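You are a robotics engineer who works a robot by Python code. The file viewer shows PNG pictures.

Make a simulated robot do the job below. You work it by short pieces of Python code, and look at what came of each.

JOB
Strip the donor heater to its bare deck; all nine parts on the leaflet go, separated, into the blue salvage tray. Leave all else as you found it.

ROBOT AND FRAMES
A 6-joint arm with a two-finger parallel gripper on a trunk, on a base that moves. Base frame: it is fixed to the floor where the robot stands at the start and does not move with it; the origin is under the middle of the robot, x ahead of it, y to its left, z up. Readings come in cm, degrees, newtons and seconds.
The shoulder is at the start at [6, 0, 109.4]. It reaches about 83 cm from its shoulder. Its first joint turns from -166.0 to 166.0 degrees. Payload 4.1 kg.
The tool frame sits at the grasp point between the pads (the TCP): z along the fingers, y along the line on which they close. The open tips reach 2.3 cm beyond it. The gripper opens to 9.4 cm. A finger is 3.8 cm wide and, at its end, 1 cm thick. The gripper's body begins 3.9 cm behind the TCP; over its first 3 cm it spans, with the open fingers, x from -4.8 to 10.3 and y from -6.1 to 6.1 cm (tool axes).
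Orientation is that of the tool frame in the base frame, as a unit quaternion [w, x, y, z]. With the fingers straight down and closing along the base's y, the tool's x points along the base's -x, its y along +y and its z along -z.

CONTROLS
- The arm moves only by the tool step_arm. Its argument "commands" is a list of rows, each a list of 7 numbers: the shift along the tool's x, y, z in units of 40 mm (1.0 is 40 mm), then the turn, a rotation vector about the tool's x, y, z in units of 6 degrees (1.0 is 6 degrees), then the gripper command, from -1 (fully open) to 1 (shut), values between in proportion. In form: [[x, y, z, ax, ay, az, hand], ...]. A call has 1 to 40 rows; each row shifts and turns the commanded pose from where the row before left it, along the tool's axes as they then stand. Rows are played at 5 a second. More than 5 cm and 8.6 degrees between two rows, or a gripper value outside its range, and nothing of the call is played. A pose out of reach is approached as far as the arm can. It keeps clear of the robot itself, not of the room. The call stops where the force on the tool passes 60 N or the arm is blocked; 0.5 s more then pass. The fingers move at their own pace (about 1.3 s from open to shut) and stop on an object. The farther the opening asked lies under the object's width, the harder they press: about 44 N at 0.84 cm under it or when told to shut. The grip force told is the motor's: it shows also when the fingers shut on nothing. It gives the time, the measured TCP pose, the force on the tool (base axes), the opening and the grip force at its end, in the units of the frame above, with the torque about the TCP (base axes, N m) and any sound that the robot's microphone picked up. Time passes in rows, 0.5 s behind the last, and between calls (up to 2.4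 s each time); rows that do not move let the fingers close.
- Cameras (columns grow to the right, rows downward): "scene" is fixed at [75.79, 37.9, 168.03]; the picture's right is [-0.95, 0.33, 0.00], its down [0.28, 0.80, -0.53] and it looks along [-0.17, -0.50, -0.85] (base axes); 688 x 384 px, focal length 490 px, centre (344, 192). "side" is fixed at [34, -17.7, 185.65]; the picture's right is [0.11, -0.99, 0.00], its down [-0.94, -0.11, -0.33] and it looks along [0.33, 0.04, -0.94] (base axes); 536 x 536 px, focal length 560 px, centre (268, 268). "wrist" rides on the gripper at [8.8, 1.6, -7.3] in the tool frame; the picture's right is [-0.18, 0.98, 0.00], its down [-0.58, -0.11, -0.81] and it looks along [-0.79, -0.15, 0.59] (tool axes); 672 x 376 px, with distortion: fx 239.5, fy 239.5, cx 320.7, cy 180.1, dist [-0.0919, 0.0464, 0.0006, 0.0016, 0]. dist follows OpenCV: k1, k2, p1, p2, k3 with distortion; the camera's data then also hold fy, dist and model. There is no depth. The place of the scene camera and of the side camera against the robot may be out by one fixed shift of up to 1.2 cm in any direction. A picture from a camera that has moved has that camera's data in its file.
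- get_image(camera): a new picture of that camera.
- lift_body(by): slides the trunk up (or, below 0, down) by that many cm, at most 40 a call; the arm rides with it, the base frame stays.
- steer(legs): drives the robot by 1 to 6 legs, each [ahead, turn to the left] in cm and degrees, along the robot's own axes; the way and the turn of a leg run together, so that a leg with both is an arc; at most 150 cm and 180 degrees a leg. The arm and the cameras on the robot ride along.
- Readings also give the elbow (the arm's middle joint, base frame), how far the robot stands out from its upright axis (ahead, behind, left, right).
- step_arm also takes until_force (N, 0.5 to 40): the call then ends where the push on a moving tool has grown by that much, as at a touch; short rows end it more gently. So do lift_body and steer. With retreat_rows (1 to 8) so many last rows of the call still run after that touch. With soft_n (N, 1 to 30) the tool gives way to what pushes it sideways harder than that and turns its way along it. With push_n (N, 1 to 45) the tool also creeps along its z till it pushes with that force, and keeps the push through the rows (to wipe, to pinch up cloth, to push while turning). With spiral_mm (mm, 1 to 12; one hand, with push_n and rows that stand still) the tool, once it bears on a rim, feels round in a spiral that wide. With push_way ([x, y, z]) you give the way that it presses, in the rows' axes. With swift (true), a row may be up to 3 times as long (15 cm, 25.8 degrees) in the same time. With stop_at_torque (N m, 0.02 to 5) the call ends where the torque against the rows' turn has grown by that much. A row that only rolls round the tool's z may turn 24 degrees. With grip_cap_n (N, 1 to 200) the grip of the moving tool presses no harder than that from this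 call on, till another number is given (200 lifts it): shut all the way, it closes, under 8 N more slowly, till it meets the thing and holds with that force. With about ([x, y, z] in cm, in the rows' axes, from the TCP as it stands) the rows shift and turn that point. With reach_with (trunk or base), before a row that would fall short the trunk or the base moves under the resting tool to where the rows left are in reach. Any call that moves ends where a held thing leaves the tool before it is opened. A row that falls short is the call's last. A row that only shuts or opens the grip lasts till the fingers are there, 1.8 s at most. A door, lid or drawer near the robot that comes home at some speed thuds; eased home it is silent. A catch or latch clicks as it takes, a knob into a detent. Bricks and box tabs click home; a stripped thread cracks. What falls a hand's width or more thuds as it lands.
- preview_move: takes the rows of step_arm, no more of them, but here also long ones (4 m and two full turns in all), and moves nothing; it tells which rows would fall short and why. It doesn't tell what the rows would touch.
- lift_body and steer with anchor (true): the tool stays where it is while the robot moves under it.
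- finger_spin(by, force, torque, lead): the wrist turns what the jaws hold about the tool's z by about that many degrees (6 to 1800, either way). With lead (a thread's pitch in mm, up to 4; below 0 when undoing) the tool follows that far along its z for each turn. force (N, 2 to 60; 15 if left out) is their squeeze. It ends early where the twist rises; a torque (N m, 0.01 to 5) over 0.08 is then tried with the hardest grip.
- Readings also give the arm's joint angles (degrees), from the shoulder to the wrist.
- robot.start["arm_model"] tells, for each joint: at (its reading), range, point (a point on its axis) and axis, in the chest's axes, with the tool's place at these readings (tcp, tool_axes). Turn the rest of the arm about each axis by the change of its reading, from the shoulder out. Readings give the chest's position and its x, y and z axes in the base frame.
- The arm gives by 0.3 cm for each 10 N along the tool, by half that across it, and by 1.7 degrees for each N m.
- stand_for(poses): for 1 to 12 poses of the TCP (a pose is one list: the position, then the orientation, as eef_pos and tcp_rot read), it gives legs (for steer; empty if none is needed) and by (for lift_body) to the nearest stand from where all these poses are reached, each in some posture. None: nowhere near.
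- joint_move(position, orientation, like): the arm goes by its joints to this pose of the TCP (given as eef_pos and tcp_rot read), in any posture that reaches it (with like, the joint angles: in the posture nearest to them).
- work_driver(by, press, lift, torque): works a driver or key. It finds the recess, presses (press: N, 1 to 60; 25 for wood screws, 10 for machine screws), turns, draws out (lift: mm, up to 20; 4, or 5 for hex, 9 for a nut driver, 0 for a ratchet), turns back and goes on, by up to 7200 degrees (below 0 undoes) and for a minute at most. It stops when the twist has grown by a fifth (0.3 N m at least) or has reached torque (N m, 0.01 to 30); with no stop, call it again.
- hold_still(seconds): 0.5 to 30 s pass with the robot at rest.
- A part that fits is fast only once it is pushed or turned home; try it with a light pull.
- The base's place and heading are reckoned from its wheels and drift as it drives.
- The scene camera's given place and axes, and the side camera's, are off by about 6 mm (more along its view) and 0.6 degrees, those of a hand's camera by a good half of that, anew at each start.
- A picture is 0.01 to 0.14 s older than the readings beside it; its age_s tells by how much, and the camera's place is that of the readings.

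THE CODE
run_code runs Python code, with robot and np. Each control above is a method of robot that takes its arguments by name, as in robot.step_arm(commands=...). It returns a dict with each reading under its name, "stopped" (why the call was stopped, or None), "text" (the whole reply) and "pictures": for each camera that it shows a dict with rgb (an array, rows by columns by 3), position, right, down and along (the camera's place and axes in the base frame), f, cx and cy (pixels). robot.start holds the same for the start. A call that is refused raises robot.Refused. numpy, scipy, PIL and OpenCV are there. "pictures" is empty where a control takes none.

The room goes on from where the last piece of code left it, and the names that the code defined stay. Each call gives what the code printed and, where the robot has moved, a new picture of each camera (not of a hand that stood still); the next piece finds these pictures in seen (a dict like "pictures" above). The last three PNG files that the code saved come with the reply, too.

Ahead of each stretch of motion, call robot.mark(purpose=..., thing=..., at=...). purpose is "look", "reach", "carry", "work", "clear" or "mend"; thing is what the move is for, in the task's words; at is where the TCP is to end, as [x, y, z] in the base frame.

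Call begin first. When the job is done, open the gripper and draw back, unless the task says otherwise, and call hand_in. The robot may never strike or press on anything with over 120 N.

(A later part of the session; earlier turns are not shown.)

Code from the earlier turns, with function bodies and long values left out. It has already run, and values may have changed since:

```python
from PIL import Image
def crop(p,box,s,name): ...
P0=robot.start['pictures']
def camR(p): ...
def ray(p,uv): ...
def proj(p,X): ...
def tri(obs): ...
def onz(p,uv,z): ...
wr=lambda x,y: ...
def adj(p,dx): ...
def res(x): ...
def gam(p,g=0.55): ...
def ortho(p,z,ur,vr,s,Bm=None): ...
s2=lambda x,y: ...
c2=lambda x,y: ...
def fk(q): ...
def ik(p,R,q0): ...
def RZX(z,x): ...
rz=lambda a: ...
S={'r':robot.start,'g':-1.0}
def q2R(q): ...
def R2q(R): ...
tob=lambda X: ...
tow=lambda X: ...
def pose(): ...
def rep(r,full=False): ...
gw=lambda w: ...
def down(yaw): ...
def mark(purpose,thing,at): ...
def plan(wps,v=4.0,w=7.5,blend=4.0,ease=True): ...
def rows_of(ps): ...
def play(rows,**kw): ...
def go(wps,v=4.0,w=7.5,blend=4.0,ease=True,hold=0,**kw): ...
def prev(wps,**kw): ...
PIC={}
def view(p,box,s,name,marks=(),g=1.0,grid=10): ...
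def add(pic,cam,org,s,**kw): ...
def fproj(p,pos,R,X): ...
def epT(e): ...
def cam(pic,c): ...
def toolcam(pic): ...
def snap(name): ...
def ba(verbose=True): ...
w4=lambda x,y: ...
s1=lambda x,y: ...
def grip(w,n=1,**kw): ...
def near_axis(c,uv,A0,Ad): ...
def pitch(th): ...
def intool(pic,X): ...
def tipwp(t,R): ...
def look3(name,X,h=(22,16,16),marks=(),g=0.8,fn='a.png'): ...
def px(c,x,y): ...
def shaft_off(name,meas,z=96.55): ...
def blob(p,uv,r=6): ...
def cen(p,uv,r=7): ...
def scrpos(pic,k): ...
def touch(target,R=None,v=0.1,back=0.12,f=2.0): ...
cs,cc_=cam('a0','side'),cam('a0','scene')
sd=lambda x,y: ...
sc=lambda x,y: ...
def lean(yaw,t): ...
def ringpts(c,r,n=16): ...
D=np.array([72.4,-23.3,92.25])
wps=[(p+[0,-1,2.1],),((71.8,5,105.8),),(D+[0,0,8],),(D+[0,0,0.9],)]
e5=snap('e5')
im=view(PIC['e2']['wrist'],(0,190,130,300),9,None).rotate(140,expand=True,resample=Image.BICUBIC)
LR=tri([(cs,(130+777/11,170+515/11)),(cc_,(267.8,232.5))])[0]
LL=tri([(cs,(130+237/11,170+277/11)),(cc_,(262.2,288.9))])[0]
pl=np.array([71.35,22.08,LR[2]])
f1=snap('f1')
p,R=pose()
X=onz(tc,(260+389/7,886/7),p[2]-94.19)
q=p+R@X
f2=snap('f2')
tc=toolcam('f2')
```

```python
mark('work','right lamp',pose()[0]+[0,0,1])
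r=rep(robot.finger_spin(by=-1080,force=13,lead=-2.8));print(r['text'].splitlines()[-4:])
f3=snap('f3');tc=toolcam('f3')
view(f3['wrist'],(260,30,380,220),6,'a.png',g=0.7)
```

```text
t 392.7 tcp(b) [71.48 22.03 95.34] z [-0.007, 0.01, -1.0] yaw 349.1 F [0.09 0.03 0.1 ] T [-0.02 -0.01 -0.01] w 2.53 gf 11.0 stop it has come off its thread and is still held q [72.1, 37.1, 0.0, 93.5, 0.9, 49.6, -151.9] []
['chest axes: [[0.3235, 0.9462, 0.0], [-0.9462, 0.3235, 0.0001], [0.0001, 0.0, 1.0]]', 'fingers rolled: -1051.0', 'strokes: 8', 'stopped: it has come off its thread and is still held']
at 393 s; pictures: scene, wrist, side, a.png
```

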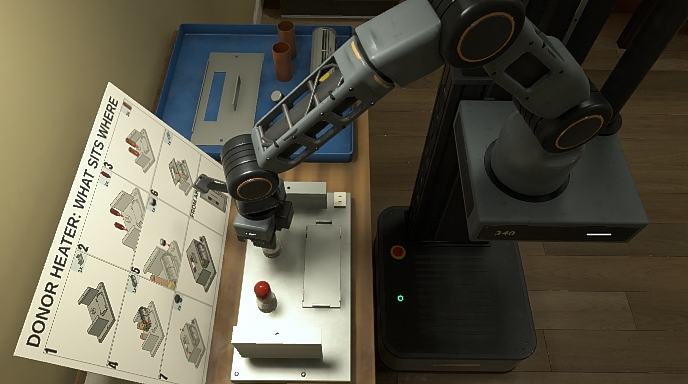

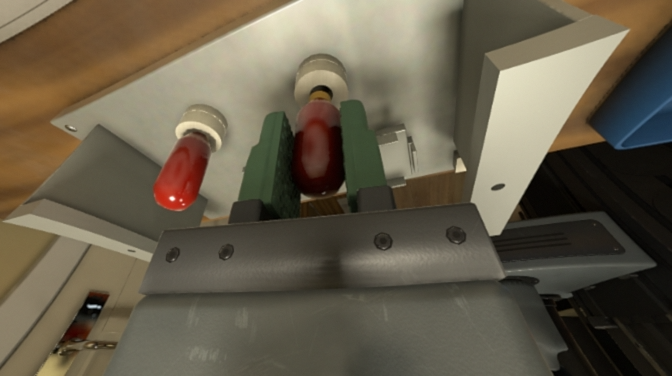

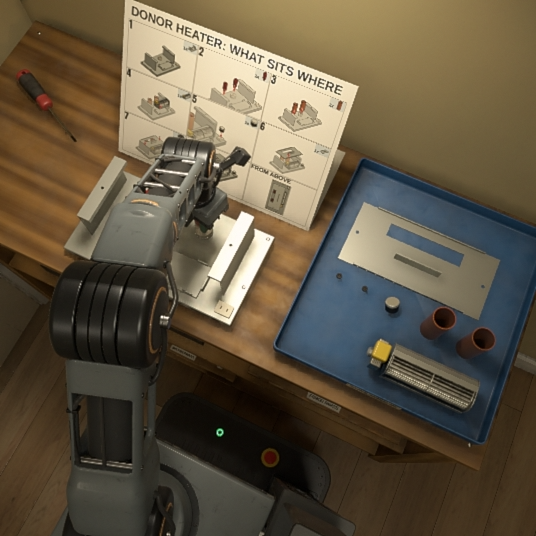

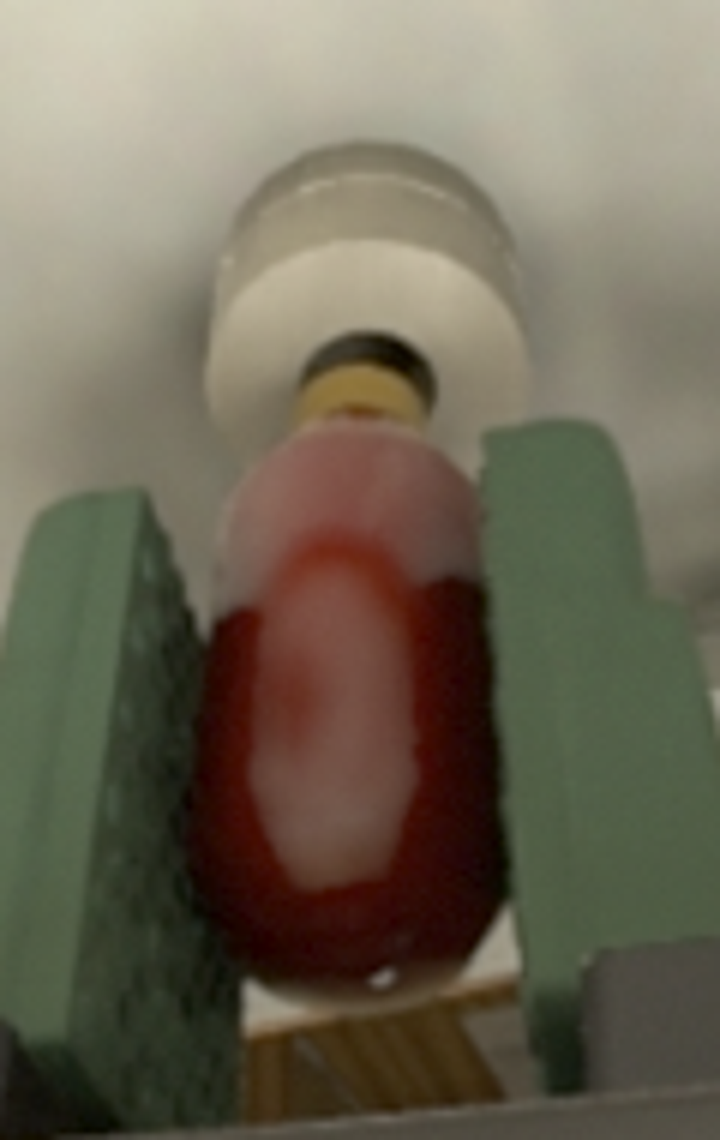

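```python
S['g']=1.0
def carry_lamp(name,vv):
    p,R=pose();y0=np.degrees(np.arctan2(R[1,0],R[0,0]))%360;y0+=360*(y0<90)
    D=np.array([65.6,vv,90.25]);RL=lean(180,-40)
    wps=[(p+[0,0,2.5],),((p[0],p[1],104.8),down(y0-22)),((69,8,104.8),down(262)),((67,vv+2,100),lean(205,-15)),(D+[0,0,4],RL),(D+[0,0,1.2],)]
    prev(wps,w=8)
    mark('carry',name,(66.5,vv,87.9))
    r=go(wps,v=3.2,w=8.2,blend=3,grip_cap_n=13)
    assert r['gripper_width']>2.2 and not r['stopped']
    return touch(D+[0,0,-0.7],v=0.2,back=0,f=1.8)
carry_lamp('right lamp',-9.6)
f4=snap('f4')
view(f4['wrist'],(220,30,420,220),5,'a.png',g=0.7)
view(f4['scene'],(260,70,360,165),8,'b.png',g=0.7)
```

```text
every row is in reach
t 398.4 tcp(b) [65.52 -9.66 91.54] z [-0.641, -0.001, -0.768] yaw 179.9 F [ 0.13 -1.01 -1.  ] T [0.   0.02 0.03] w 2.53 gf 11.3 stop None q [107.2, 54.2, 0.0, 77.2, -11.0, 87.2, -12.8] []
  >> ["joints allow a turn about the tool's z of: [180.0, -160.0]"]
t 400.9 tcp(b) [65.66 -9.74 89.78] z [-0.639, -0.0, -0.77] yaw 179.9 F [-0.29  0.22 -0.5 ] T [-0.03  0.02 -0.01] w 2.53 gf 10.8 stop stopped in row 10: the force on the tool changed by as much as was asked; the commanded pose now lies on the row's line, as far along as the tool got q [107.1, 56.4, 0.0, 76.5, -10.9, 85.8, -12.5] []
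  >> ["joints allow a turn about the tool's z of: [180.0, -160.0]", "stopped in row 10: the force on the tool changed by as much as was asked; the commanded pose now lies on the row's line, as far along as the tool got"]
at 401 s; pictures: scene, wrist, side, a.png, b.png
```

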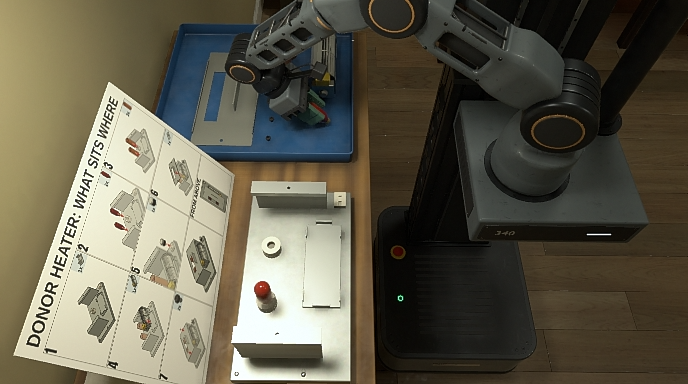

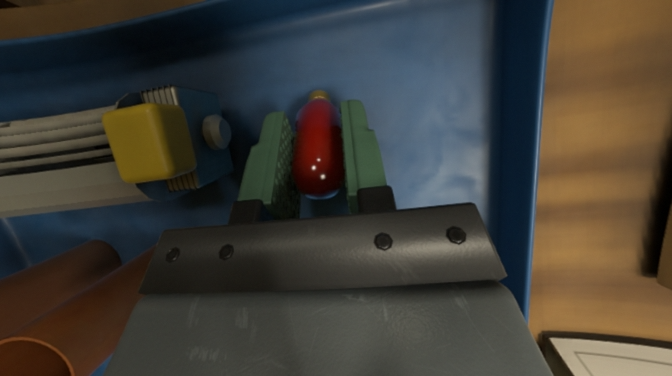

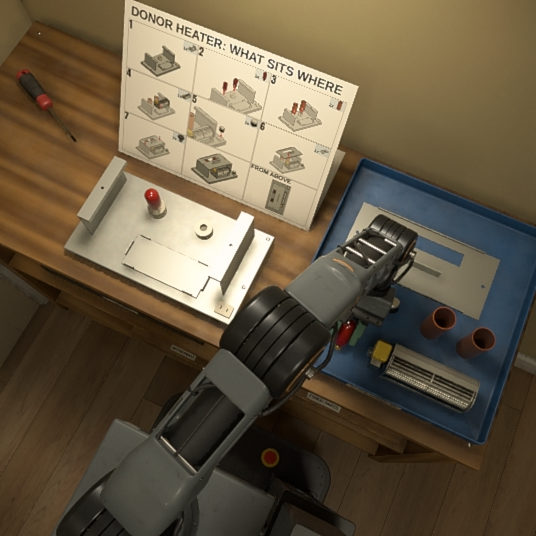

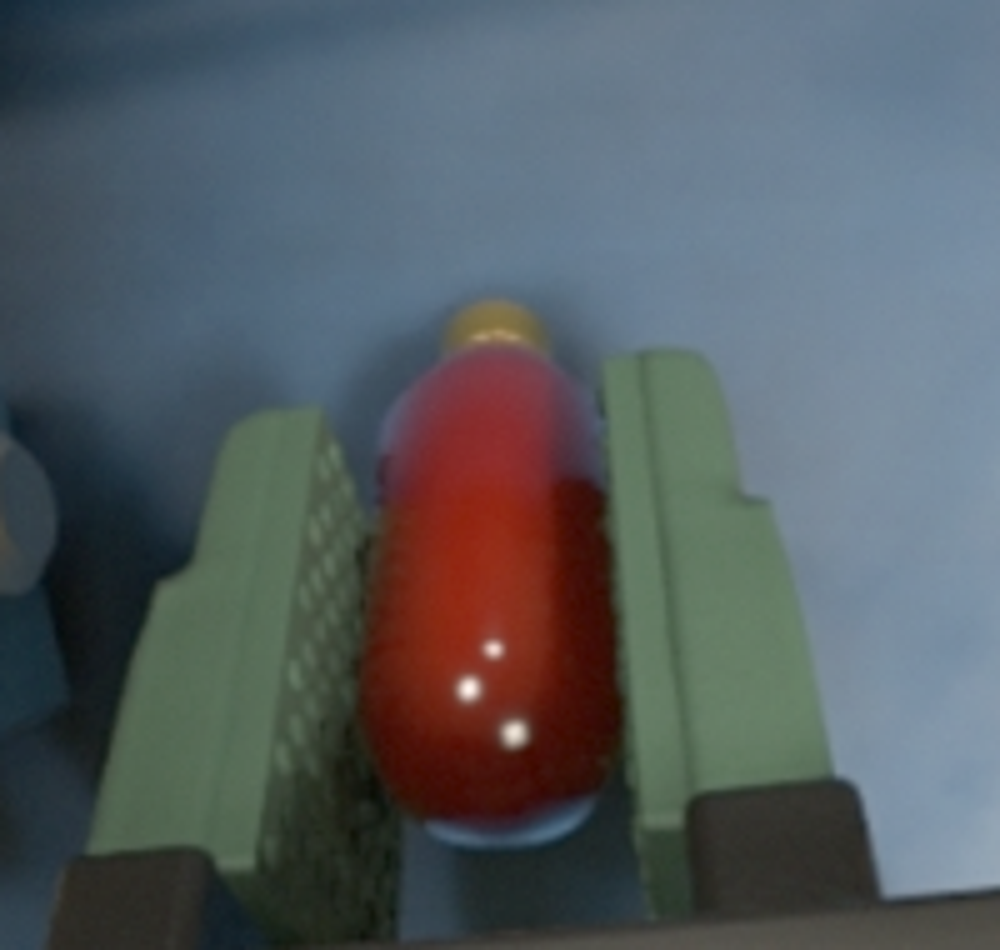

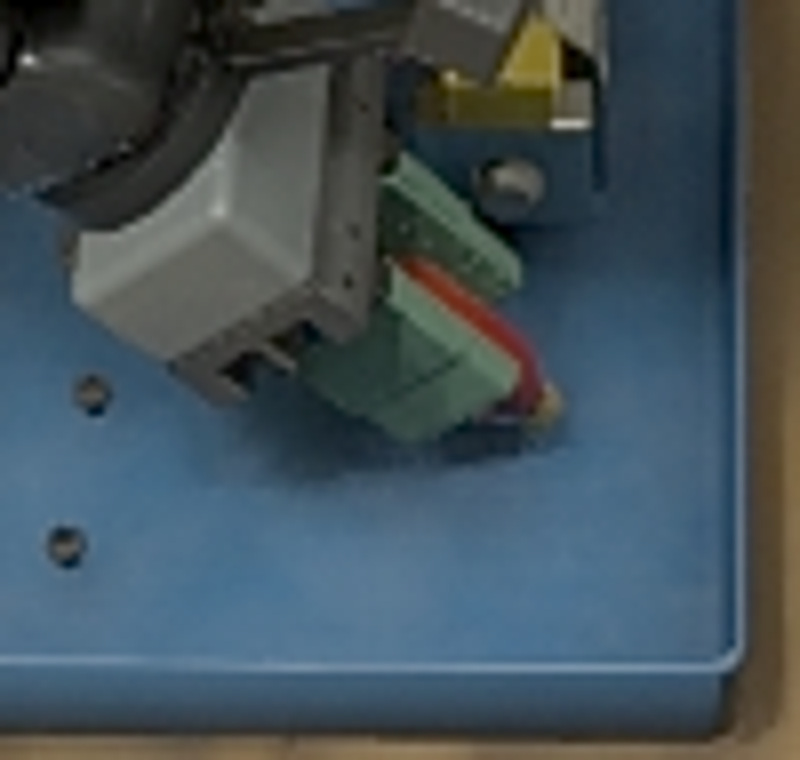

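```python
def lay_lamp(name,uend,vend):
    p,R=pose();P0_=p+1.1*R[:,2];ps=[]
    h=lambda f:max(4.2*np.cos(f)+0.6*np.sin(f),2.7*np.cos(f)+1.27*np.sin(f))
    f0,f1=np.radians(40),np.radians(86);N=14
    for i in range(1,N+1):
        a=i/N;f=f0+(f1-f0)*a;Ri=lean(180,-40*(1-a))
        du=4.2*(np.sin(f)-np.sin(f0));dt=4.2*(np.sin(f1)-np.sin(f0))
        P=np.array([P0_[0]+du+a*(uend-P0_[0]-dt),P0_[1]+a*(vend-P0_[1]),P0_[2]+h(f)-h(f0)])
        ps.append((P-1.1*Ri[:,2],Ri,1))
    print(ps[-1][0])
    mark('carry',name,ps[-1][0])
    return play([[0,0,0,0,0,0,1]]+rows_of(ps),grip_cap_n=4,until_force=9)
lay_lamp('right lamp',67.6,-9.2)
f5=snap('f5')
view(f5['wrist'],(220,0,420,220),5,'a.png',g=0.7)
view(f5['scene'],(260,70,360,165),8,'b.png',g=0.7)
```

```text
[67.6  -9.2  87.89]
t 404.4 tcp(b) [67.52 -8.98 88.16] z [0.001, 0.004, -1.0] yaw 179.8 F [0.54 0.29 3.7 ] T [ 0.01  0.07 -0.04] w 2.55 gf 5.7 stop None q [110.0, 40.5, 0.0, 103.1, 0.2, 36.6, -20.1] []
  >> ["joints allow a turn about the tool's z of: [190.0, -150.0]"]
at 404 s; pictures: scene, wrist, side, a.png, b.png
```

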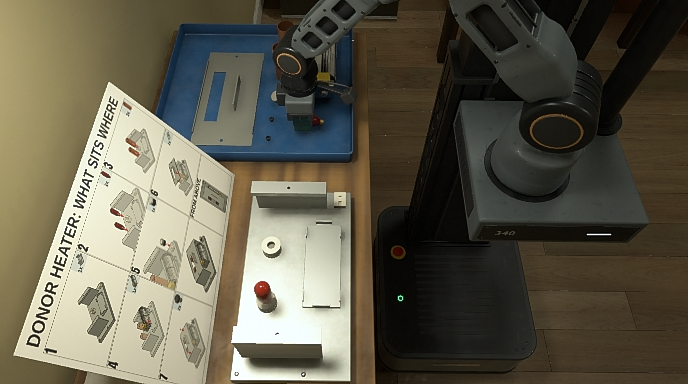

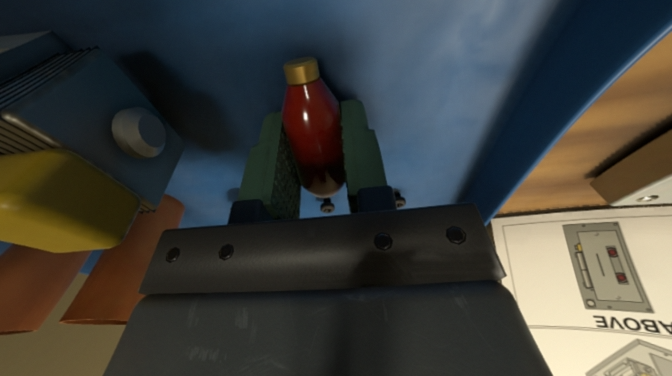

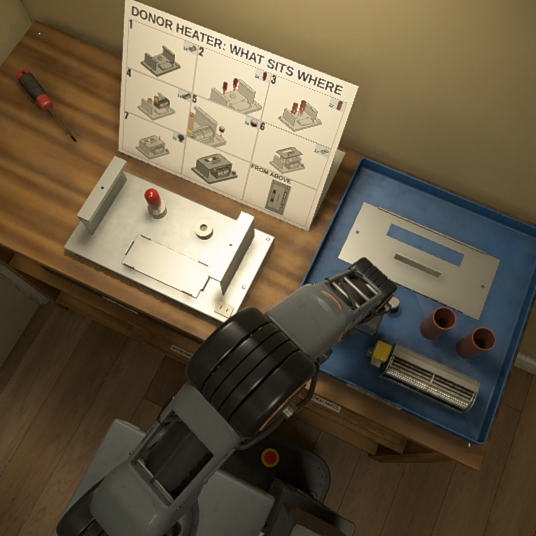

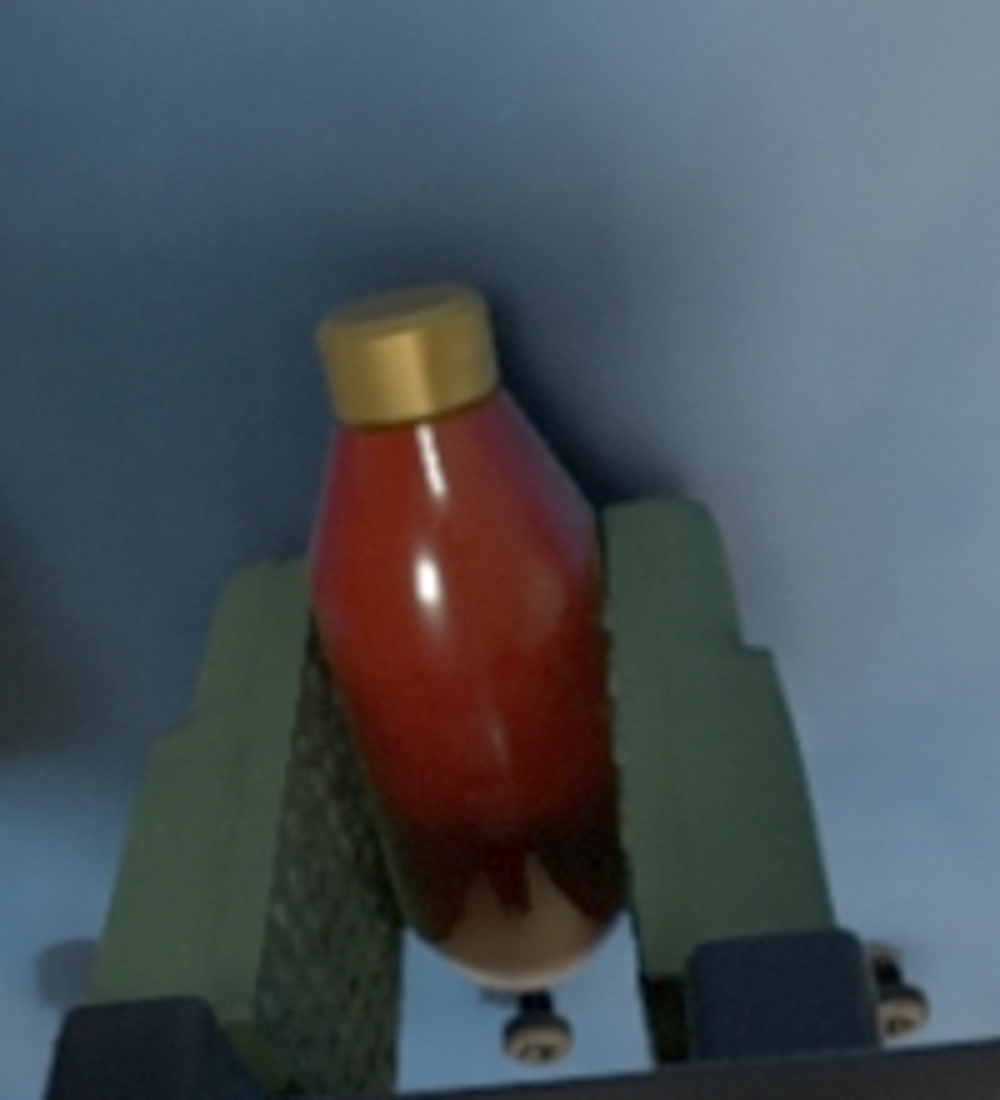

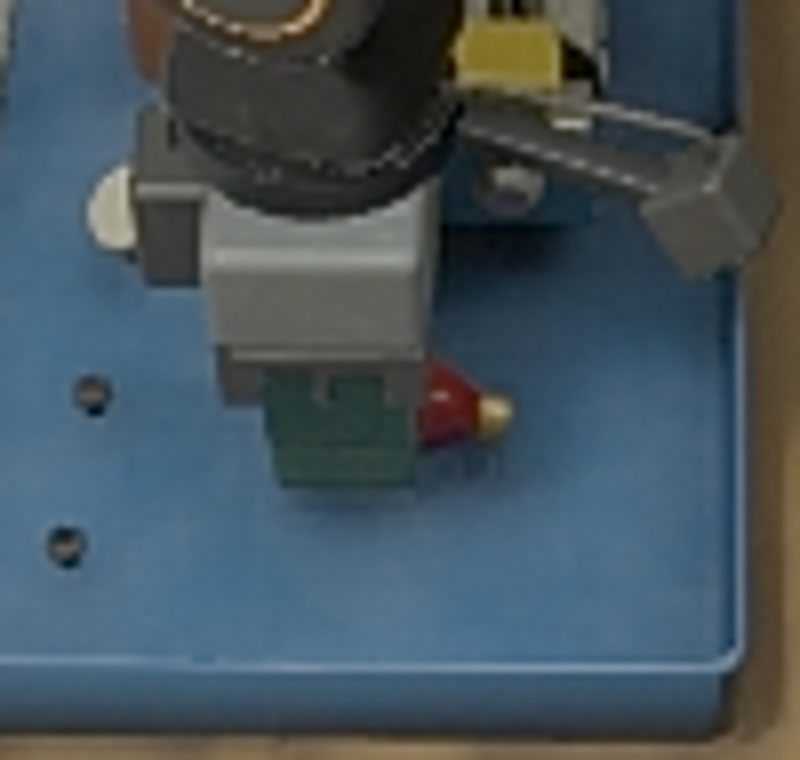

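```python
mark('clear','right lamp',pose()[0]+[0,0,6])
play([[0,0,0.25/4,0,0,0,1],[0,0,0,0,0,0,gw(3.1)],[0,0,0,0,0,0,gw(3.1)],[0,0,0,0,0,0,gw(3.5)]])
f6=snap('f6')
p,R=pose();pl=np.array([71.3,32.05,94.0])
mark('reach','left lamp',pl)
go([(p+[0,0,6],),((69,3,102.5),down(190)),((71.3,31,102.3),down(208),4.2),((71.3,32.05,97.9),)],v=3.5,blend=3,grip_cap_n=16)
f7=snap('f7');tc=toolcam('f7')
view(f7['wrist'],(260,0,380,160),7,'a.png',[proj(tc,(0,0,pose()[0][2]-z)) for z in (LR[2],89)],g=0.7)
```

```text
t 406.3 tcp(b) [67.52 -9.03 87.75] z [0.002, 0.002, -1.0] yaw 179.8 F [0.31 0.32 0.4 ] T [0.02 0.01 0.  ] w 3.5 gf 0.1 stop None q [109.8, 41.0, 0.0, 103.0, 0.1, 36.0, -19.8] []
  >> ['mean force: [-0.06, -0.15, -0.06]', "joints allow a turn about the tool's z of: [190.0, -150.0]"]
t 410.3 tcp(b) [71.44 32.24 97.71] z [-0.01, 0.002, -1.0] yaw 208.2 F [0.15 1.11 0.6 ] T [-0.01 -0.03  0.03] w 4.21 gf 0.0 stop None q [61.7, 41.2, 0.0, 81.5, 0.3, 57.7, -0.3] []
  >> ["joints allow a turn about the tool's z of: [170.0, -170.0]"]
at 410 s; pictures: scene, wrist, side, a.png
```

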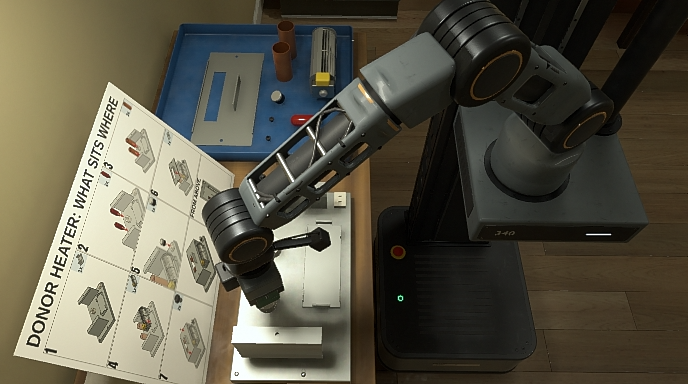

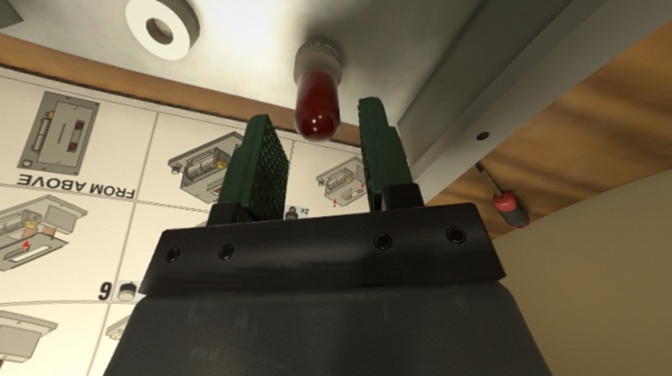

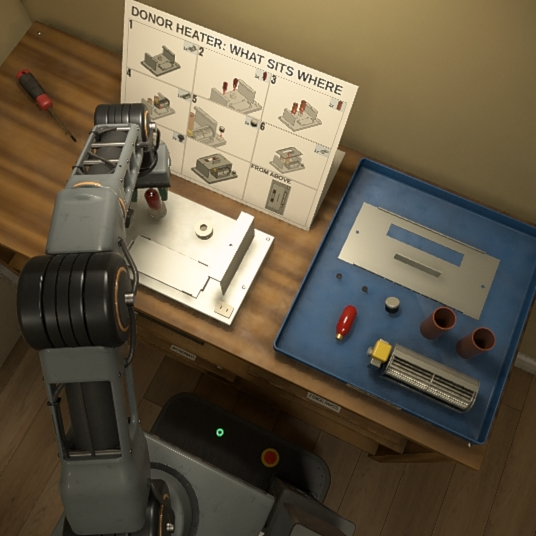

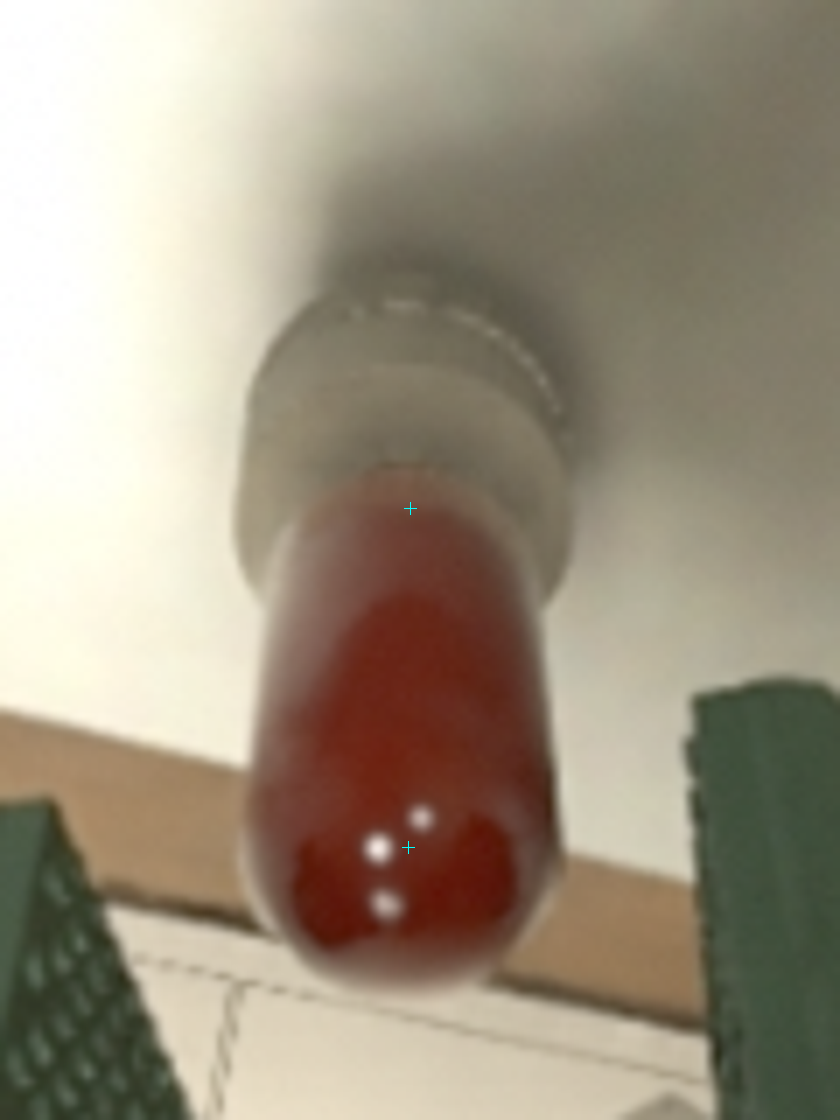

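```python
p,R=pose();X=onz(tc,(260+402/7,838/7),p[2]-94.19);q=p+R@X;print(X,q)
mark('reach','left lamp',(q[0],q[1],94.0))
go([((q[0]+0.04,q[1]+0.03,94.0),down(208),3.5)],v=1.5)
f8=snap('f8');tc=toolcam('f8')
view(f8['wrist'],(260,30,380,220),6,'a.png',[proj(tc,(0,0,pose()[0][2]-z)) for z in (LR[2],89.3)],g=0.7)
```

```text
[ 0.1  -0.03  3.52] [71.34 32.17 94.19]
t 411.7 tcp(b) [71.33 32.16 94.22] z [0.004, 0.002, -1.0] yaw 208.3 F [ 0.19  0.7  -0.3 ] T [-0.03  0.01  0.01] w 3.61 gf 0.0 stop None q [61.5, 43.9, 0.0, 83.2, -0.2, 52.5, 0.2] []
  >> ["joints allow a turn about the tool's z of: [170.0, -170.0]"]
at 412 s; pictures: scene, wrist, side, a.png
```

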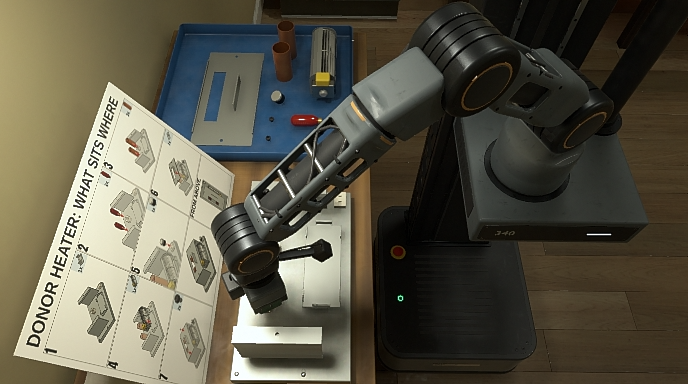

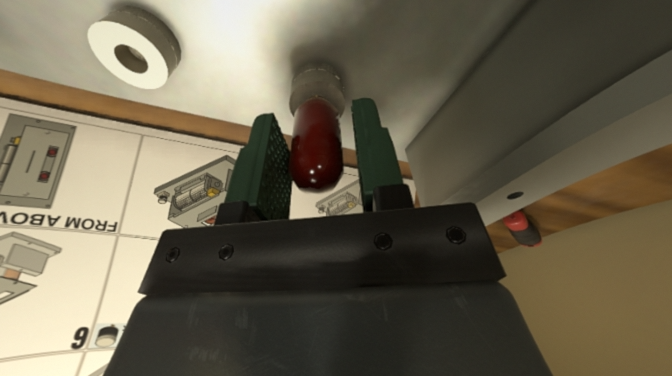

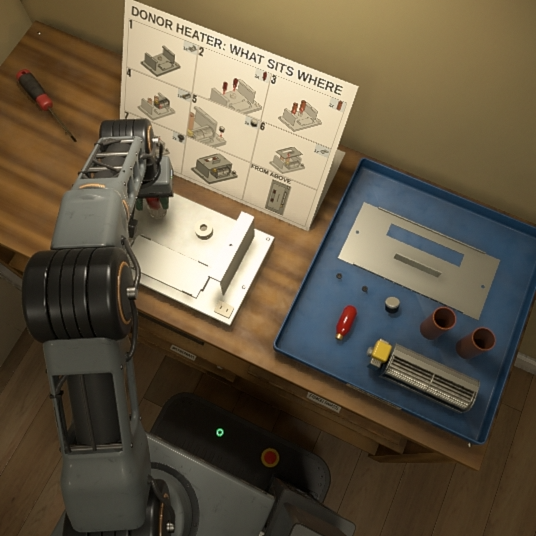

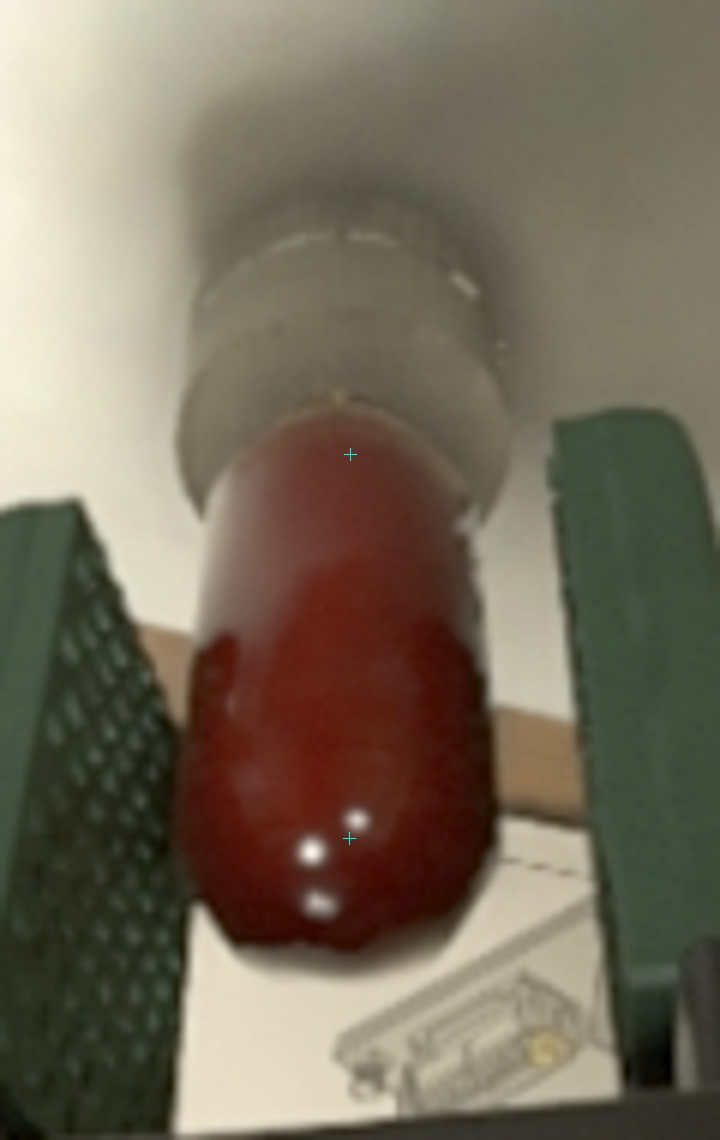

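```python
mark('work','left lamp',pose()[0]+[0,0,1.2])
play([[0.2/4,-0.04/4,0.12/4,0,0,0,S['g']]])
r=rep(robot.finger_spin(by=-1440,force=13,lead=-2.8));print(r['text'].splitlines()[-3:])
f9=snap('f9')
view(f9['wrist'],(260,30,380,220),5,'a.png',g=0.7)
```

```text
t 412.3 tcp(b) [71.18 32.   94.08] z [0.004, 0.002, -1.0] yaw 208.3 F [0.09 0.66 0.1 ] T [ 0.01 -0.01  0.03] w 3.61 gf 0.1 stop None q [61.5, 43.8, 0.0, 83.9, -0.2, 52.0, 0.2] []
  >> ["joints allow a turn about the tool's z of: [170.0, -170.0]"]
t 461.4 tcp(b) [71.52 32.04 95.25] z [-0.005, 0.005, -1.0] yaw 0.0 F [-0.5 -0.7 -0.2] T [-0.02  0.02 -0.04] w 2.55 gf 11.4 stop it has come off its thread and is still held q [61.9, 43.3, 0.0, 82.3, 0.6, 54.6, -152.3] []
['fingers rolled: -1051.0', 'strokes: 8', 'stopped: it has come off its thread and is still held']
at 461 s; pictures: scene, wrist, side, a.png
```

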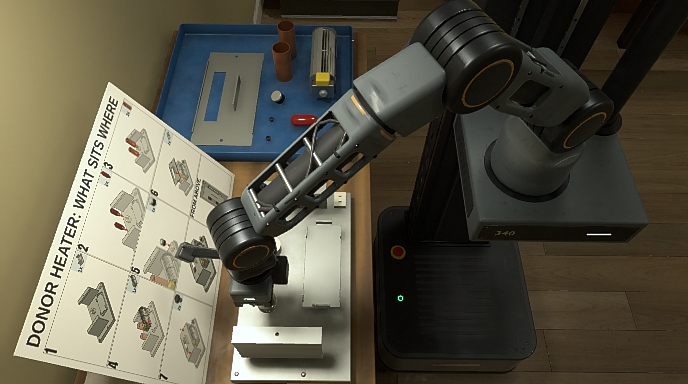

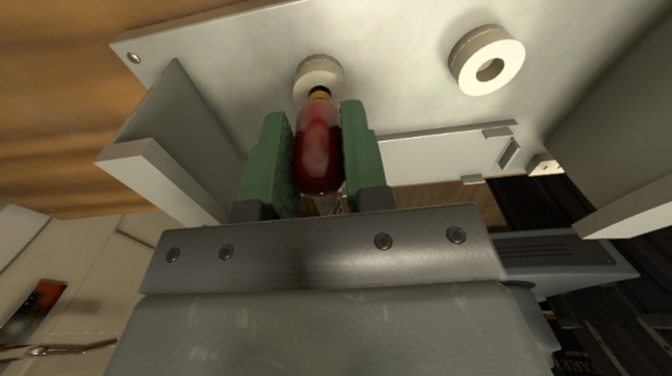

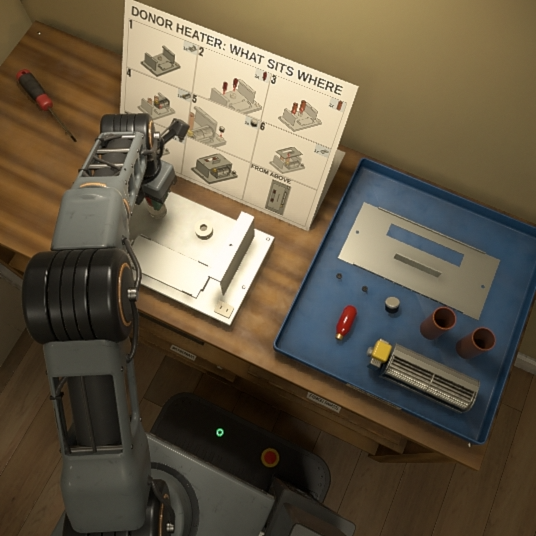

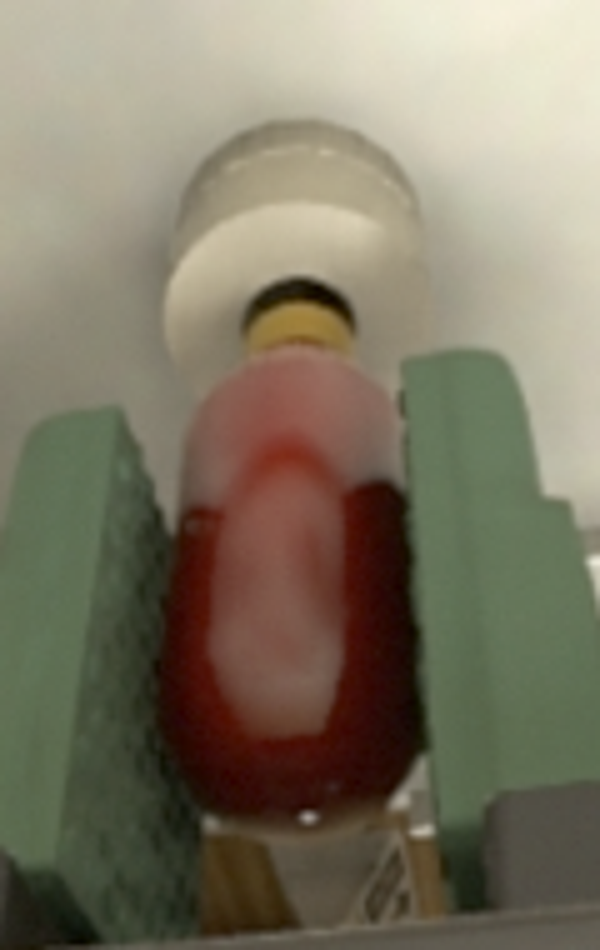

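```python
rim=onz(cc_,(300,153.2),88.3);l1=onz(cc_,(300,120.3),86.6);print(rim,l1)
vv=float((rim[1]-3.6+l1[1]+1.27+3.0)/2);print(vv)
assert -4.8<vv<-3.7
S['g']=1.0
r=carry_lamp('left lamp',vv)
assert r['stopped'] and 89.4<pose()[0][2]<90.2
lay_lamp('left lamp',67.6,vv)
```

```text
[67.43  1.14 88.3 ] [68.12 -8.9  86.6 ]
-3.5467868907187468
Traceback (most recent call last):
  File "code67", line 4, in <module>
    assert -4.8<vv<-3.7
           ^^^^^^^^^^^^
AssertionError
at 461 s; pictures: none, as the robot has not moved
```

```python
vv=-3.8
S['g']=1.0
r=carry_lamp('left lamp',vv)
assert 89.3<pose()[0][2]<90.2
lay_lamp('left lamp',67.6,vv)
```

```text
every row is in reach
t 467.2 tcp(b) [65.49 -3.83 91.56] z [-0.644, 0.002, -0.765] yaw 180.1 F [-0.56 -0.83 -0.4 ] T [-0.02 -0.01  0.02] w 2.55 gf 12.1 stop None q [101.4, 51.9, 0.0, 81.9, -7.1, 85.8, -8.3] []
  >> ["joints allow a turn about the tool's z of: [180.0, -160.0]"]
t 469.9 tcp(b) [65.57 -3.65 89.9 ] z [-0.644, 0.004, -0.765] yaw 180.0 F [-0.03  0.09  0.9 ] T [0.03 0.02 0.  ] w 2.55 gf 12.1 stop stopped in row 11: the force on the tool changed by as much as was asked; the commanded pose now lies on the row's line, as far along as the tool got q [101.3, 54.3, 0.0, 80.8, -7.1, 84.5, -8.1] []
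  >> ["joints allow a turn about the tool's z of: [180.0, -160.0]", "stopped in row 11: the force on the tool changed by as much as was asked; the commanded pose now lies on the row's line, as far along as the tool got"]
[67.6  -3.8  88.01]
t 473.4 tcp(b) [67.72 -3.88 88.06] z [0.001, -0.004, -1.0] yaw 180.1 F [-0.72 -0.98  2.1 ] T [0.01 0.09 0.  ] w 2.56 gf 5.8 stop None q [103.6, 39.2, 0.0, 106.0, -0.5, 34.7, -13.4] []
  >> ["joints allow a turn about the tool's z of: [180.0, -160.0]"]
at 473 s; pictures: scene, wrist, side
```

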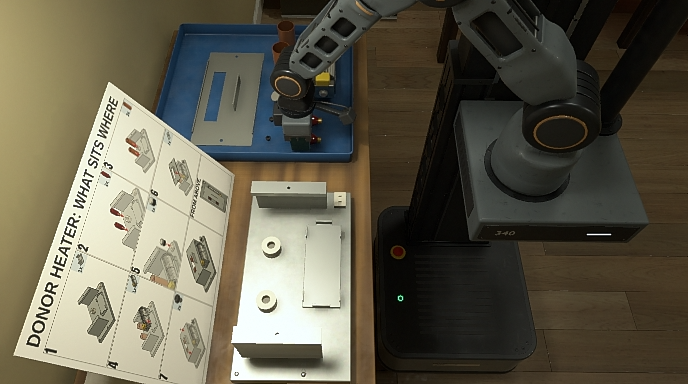

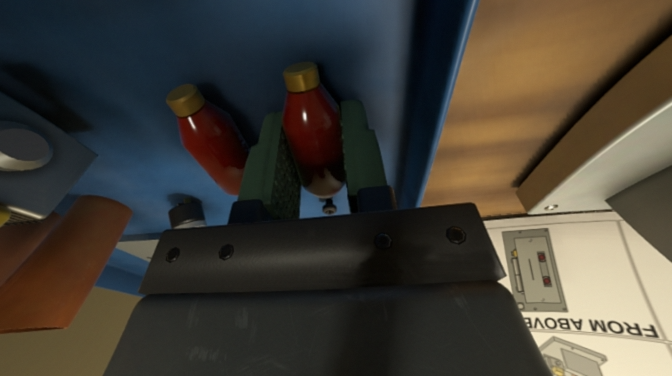

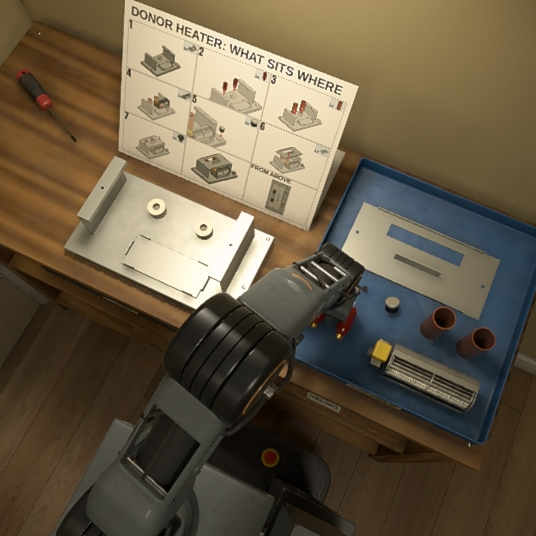

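```python
E=np.array([58,3,113])
mark('clear','left lamp',E)
play([[0,0,0.15/4,0,0,0,1],[0,0,0,0,0,0,gw(3.1)],[0,0,0,0,0,0,gw(3.1)],[0,0,0,0,0,0,gw(3.5)]])
p,R=pose()
go([(p+[0,0,8],),(E,None,9.4)],v=3.2,blend=3,grip_cap_n=200)
g1=snap('g1')
view(g1['scene'],(145,10,375,384),3.6,'a.png',g=0.8)
view(g1['side'],(260,150,536,460),4,'b.png',g=0.8)
a=np.hstack([np.array(view(P,(0,0,370,250),2,None)) for P in (P0['side'],g1['side'])]);Image.fromarray(a).save('c.png')
```

```text
t 474.8 tcp(b) [67.73 -3.87 87.67] z [0.007, -0.005, -1.0] yaw 180.1 F [-0.73  0.28  0.9 ] T [-0.01 -0.   -0.02] w 3.47 gf 0.0 stop None q [103.6, 39.5, 0.0, 106.1, -0.4, 34.1, -13.5] []
  >> ['mean force: [0.09, 0.03, 0.24]', "joints allow a turn about the tool's z of: [180.0, -160.0]"]
t 477.4 tcp(b) [ 58.44   2.64 113.33] z [-0.003, -0.007, -1.0] yaw 180.1 F [-0.32  0.63  0.8 ] T [-0.03 -0.02  0.  ] w 9.38 gf 0.0 stop None q [96.5, -3.0, 0.0, 116.0, -0.4, 67.2, -6.6] []
  >> ["joints allow a turn about the tool's z of: [180.0, -160.0]"]
at 477 s; pictures: scene, wrist, side, a.png, b.png, c.png
```

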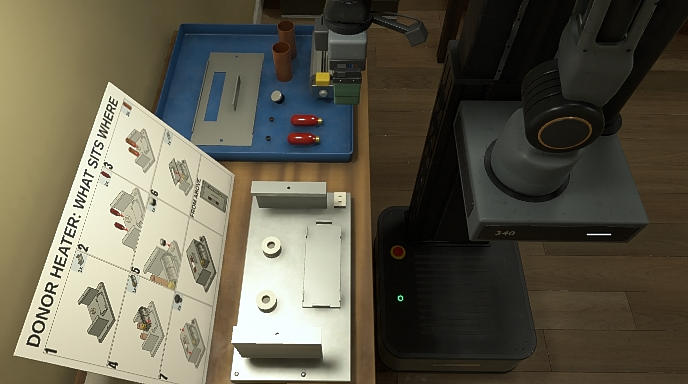

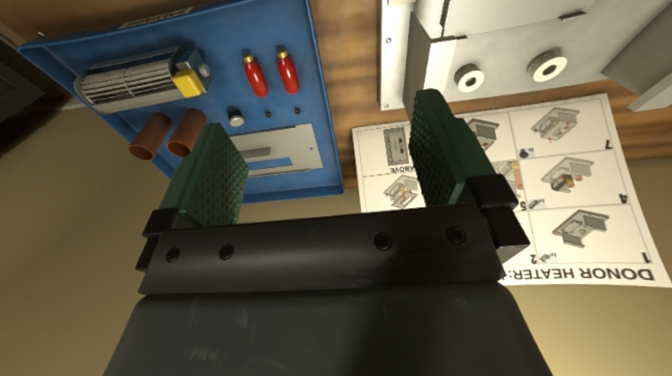

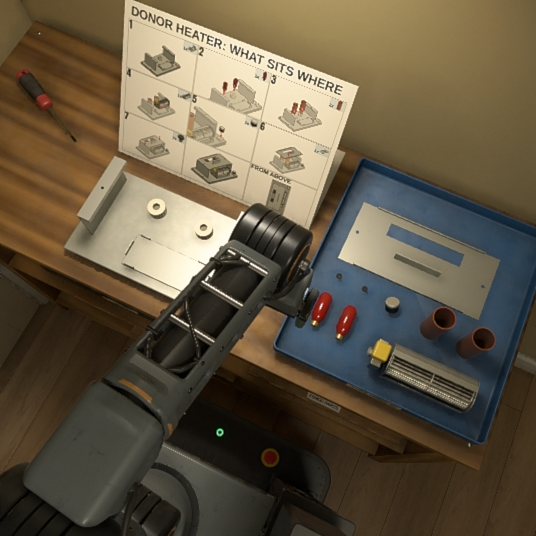

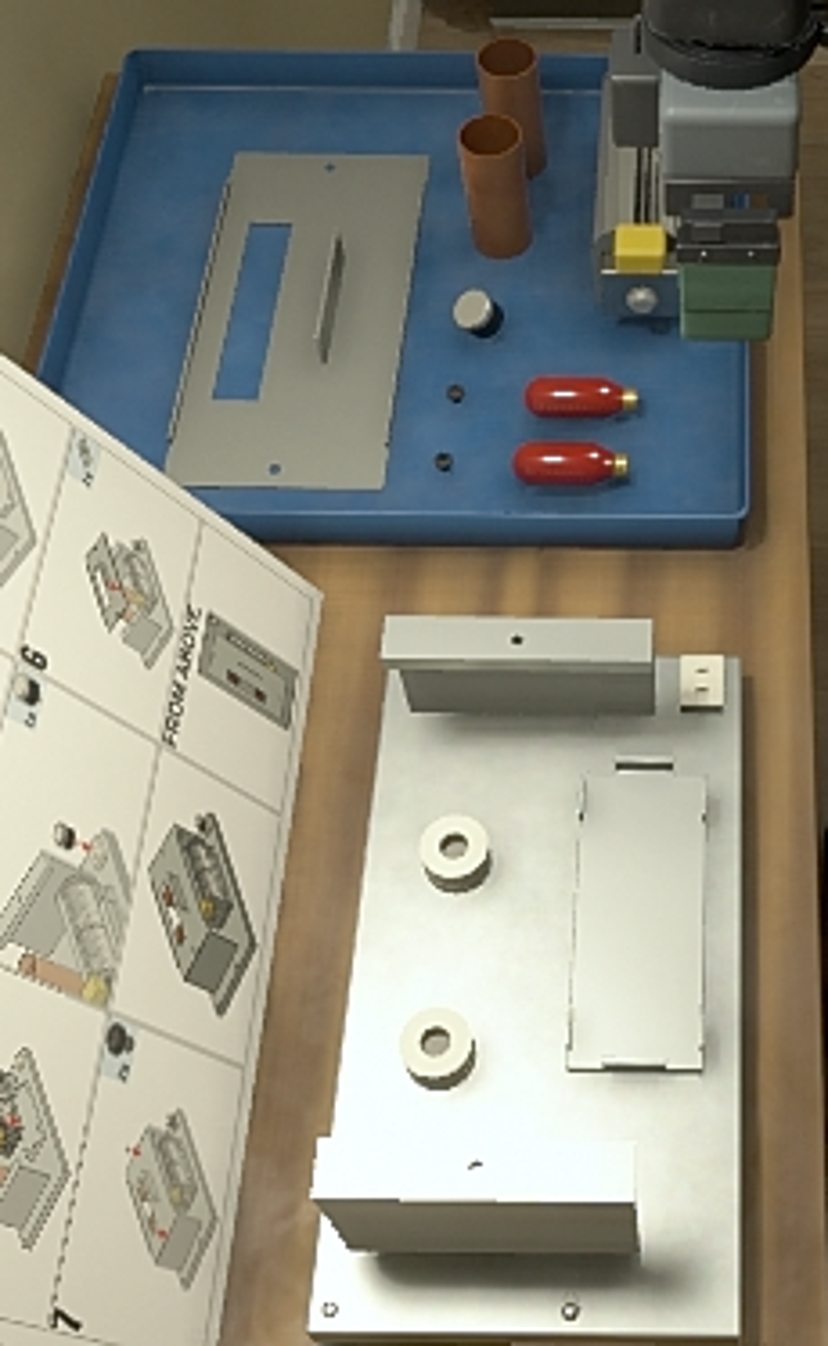

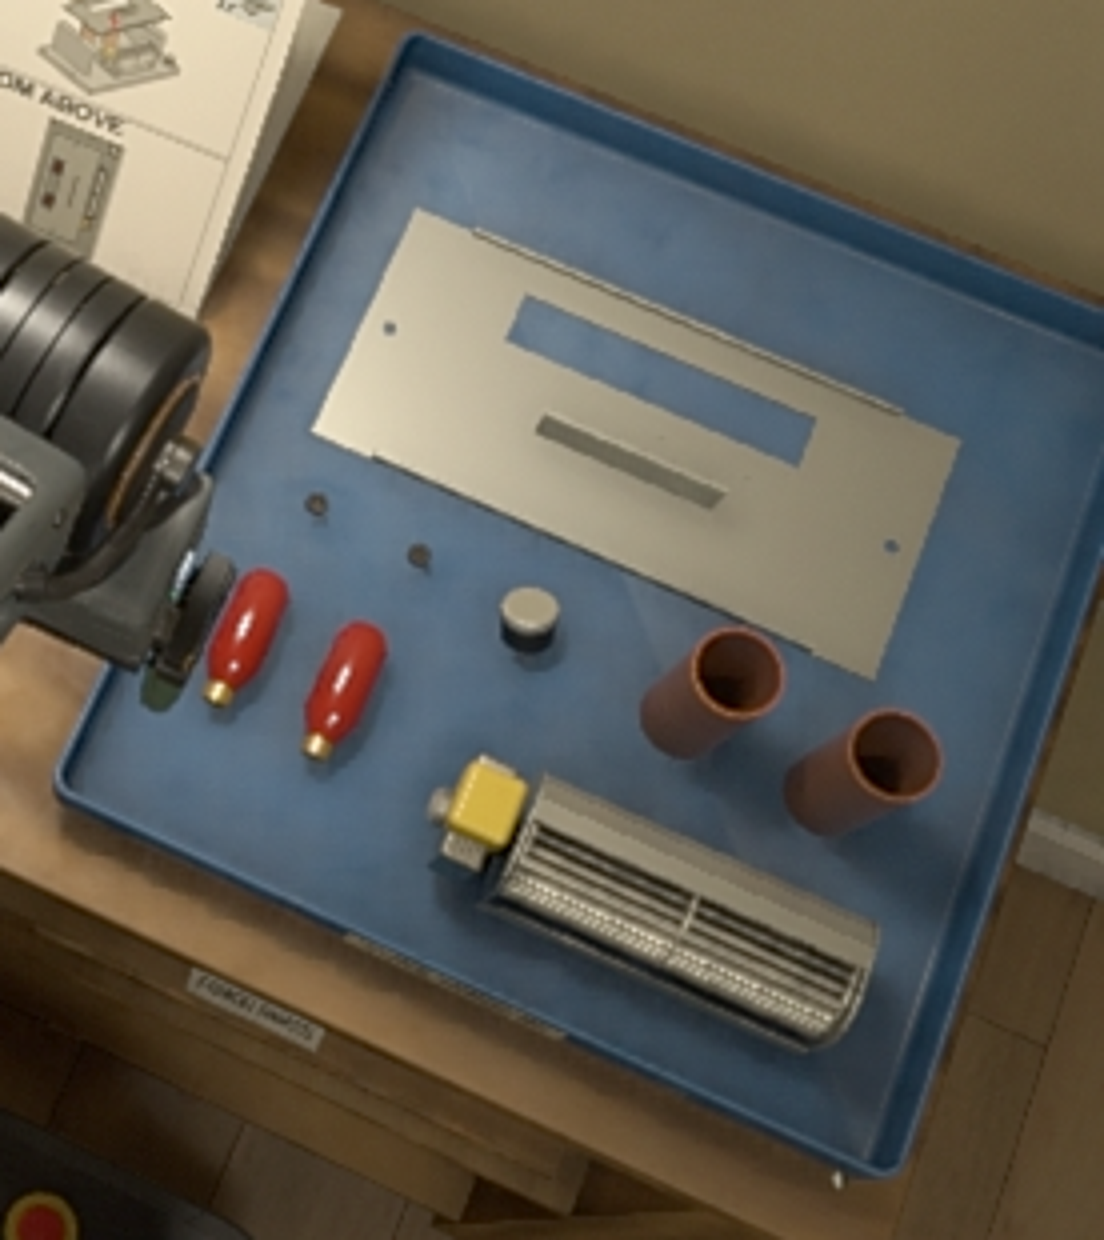

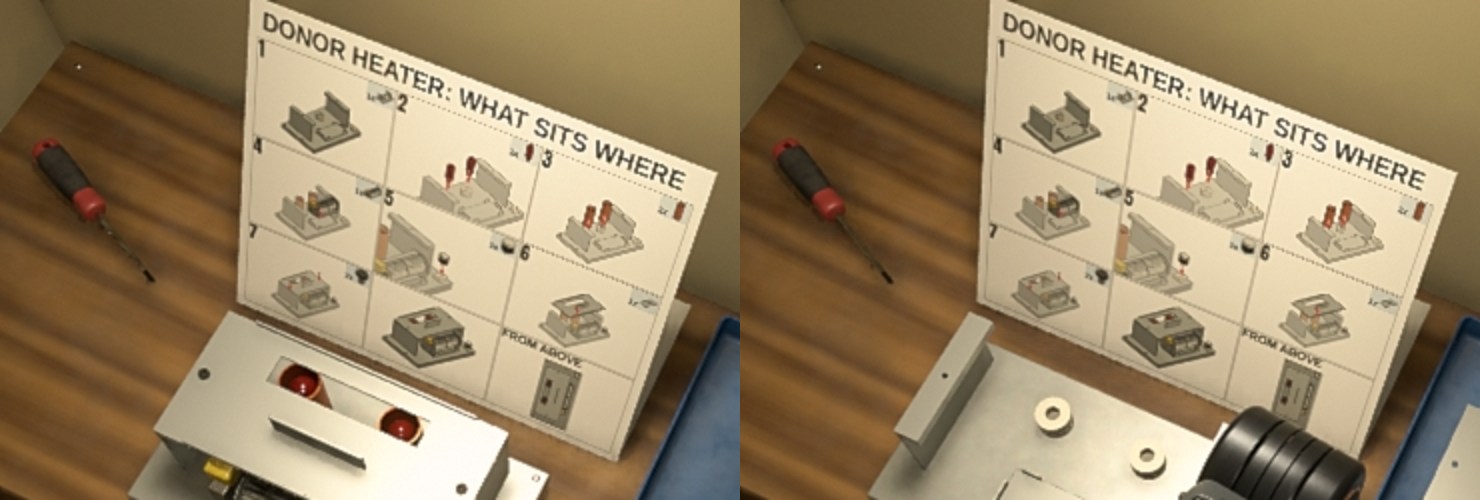

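Request:
hand_in()

```text
Handed in.
```

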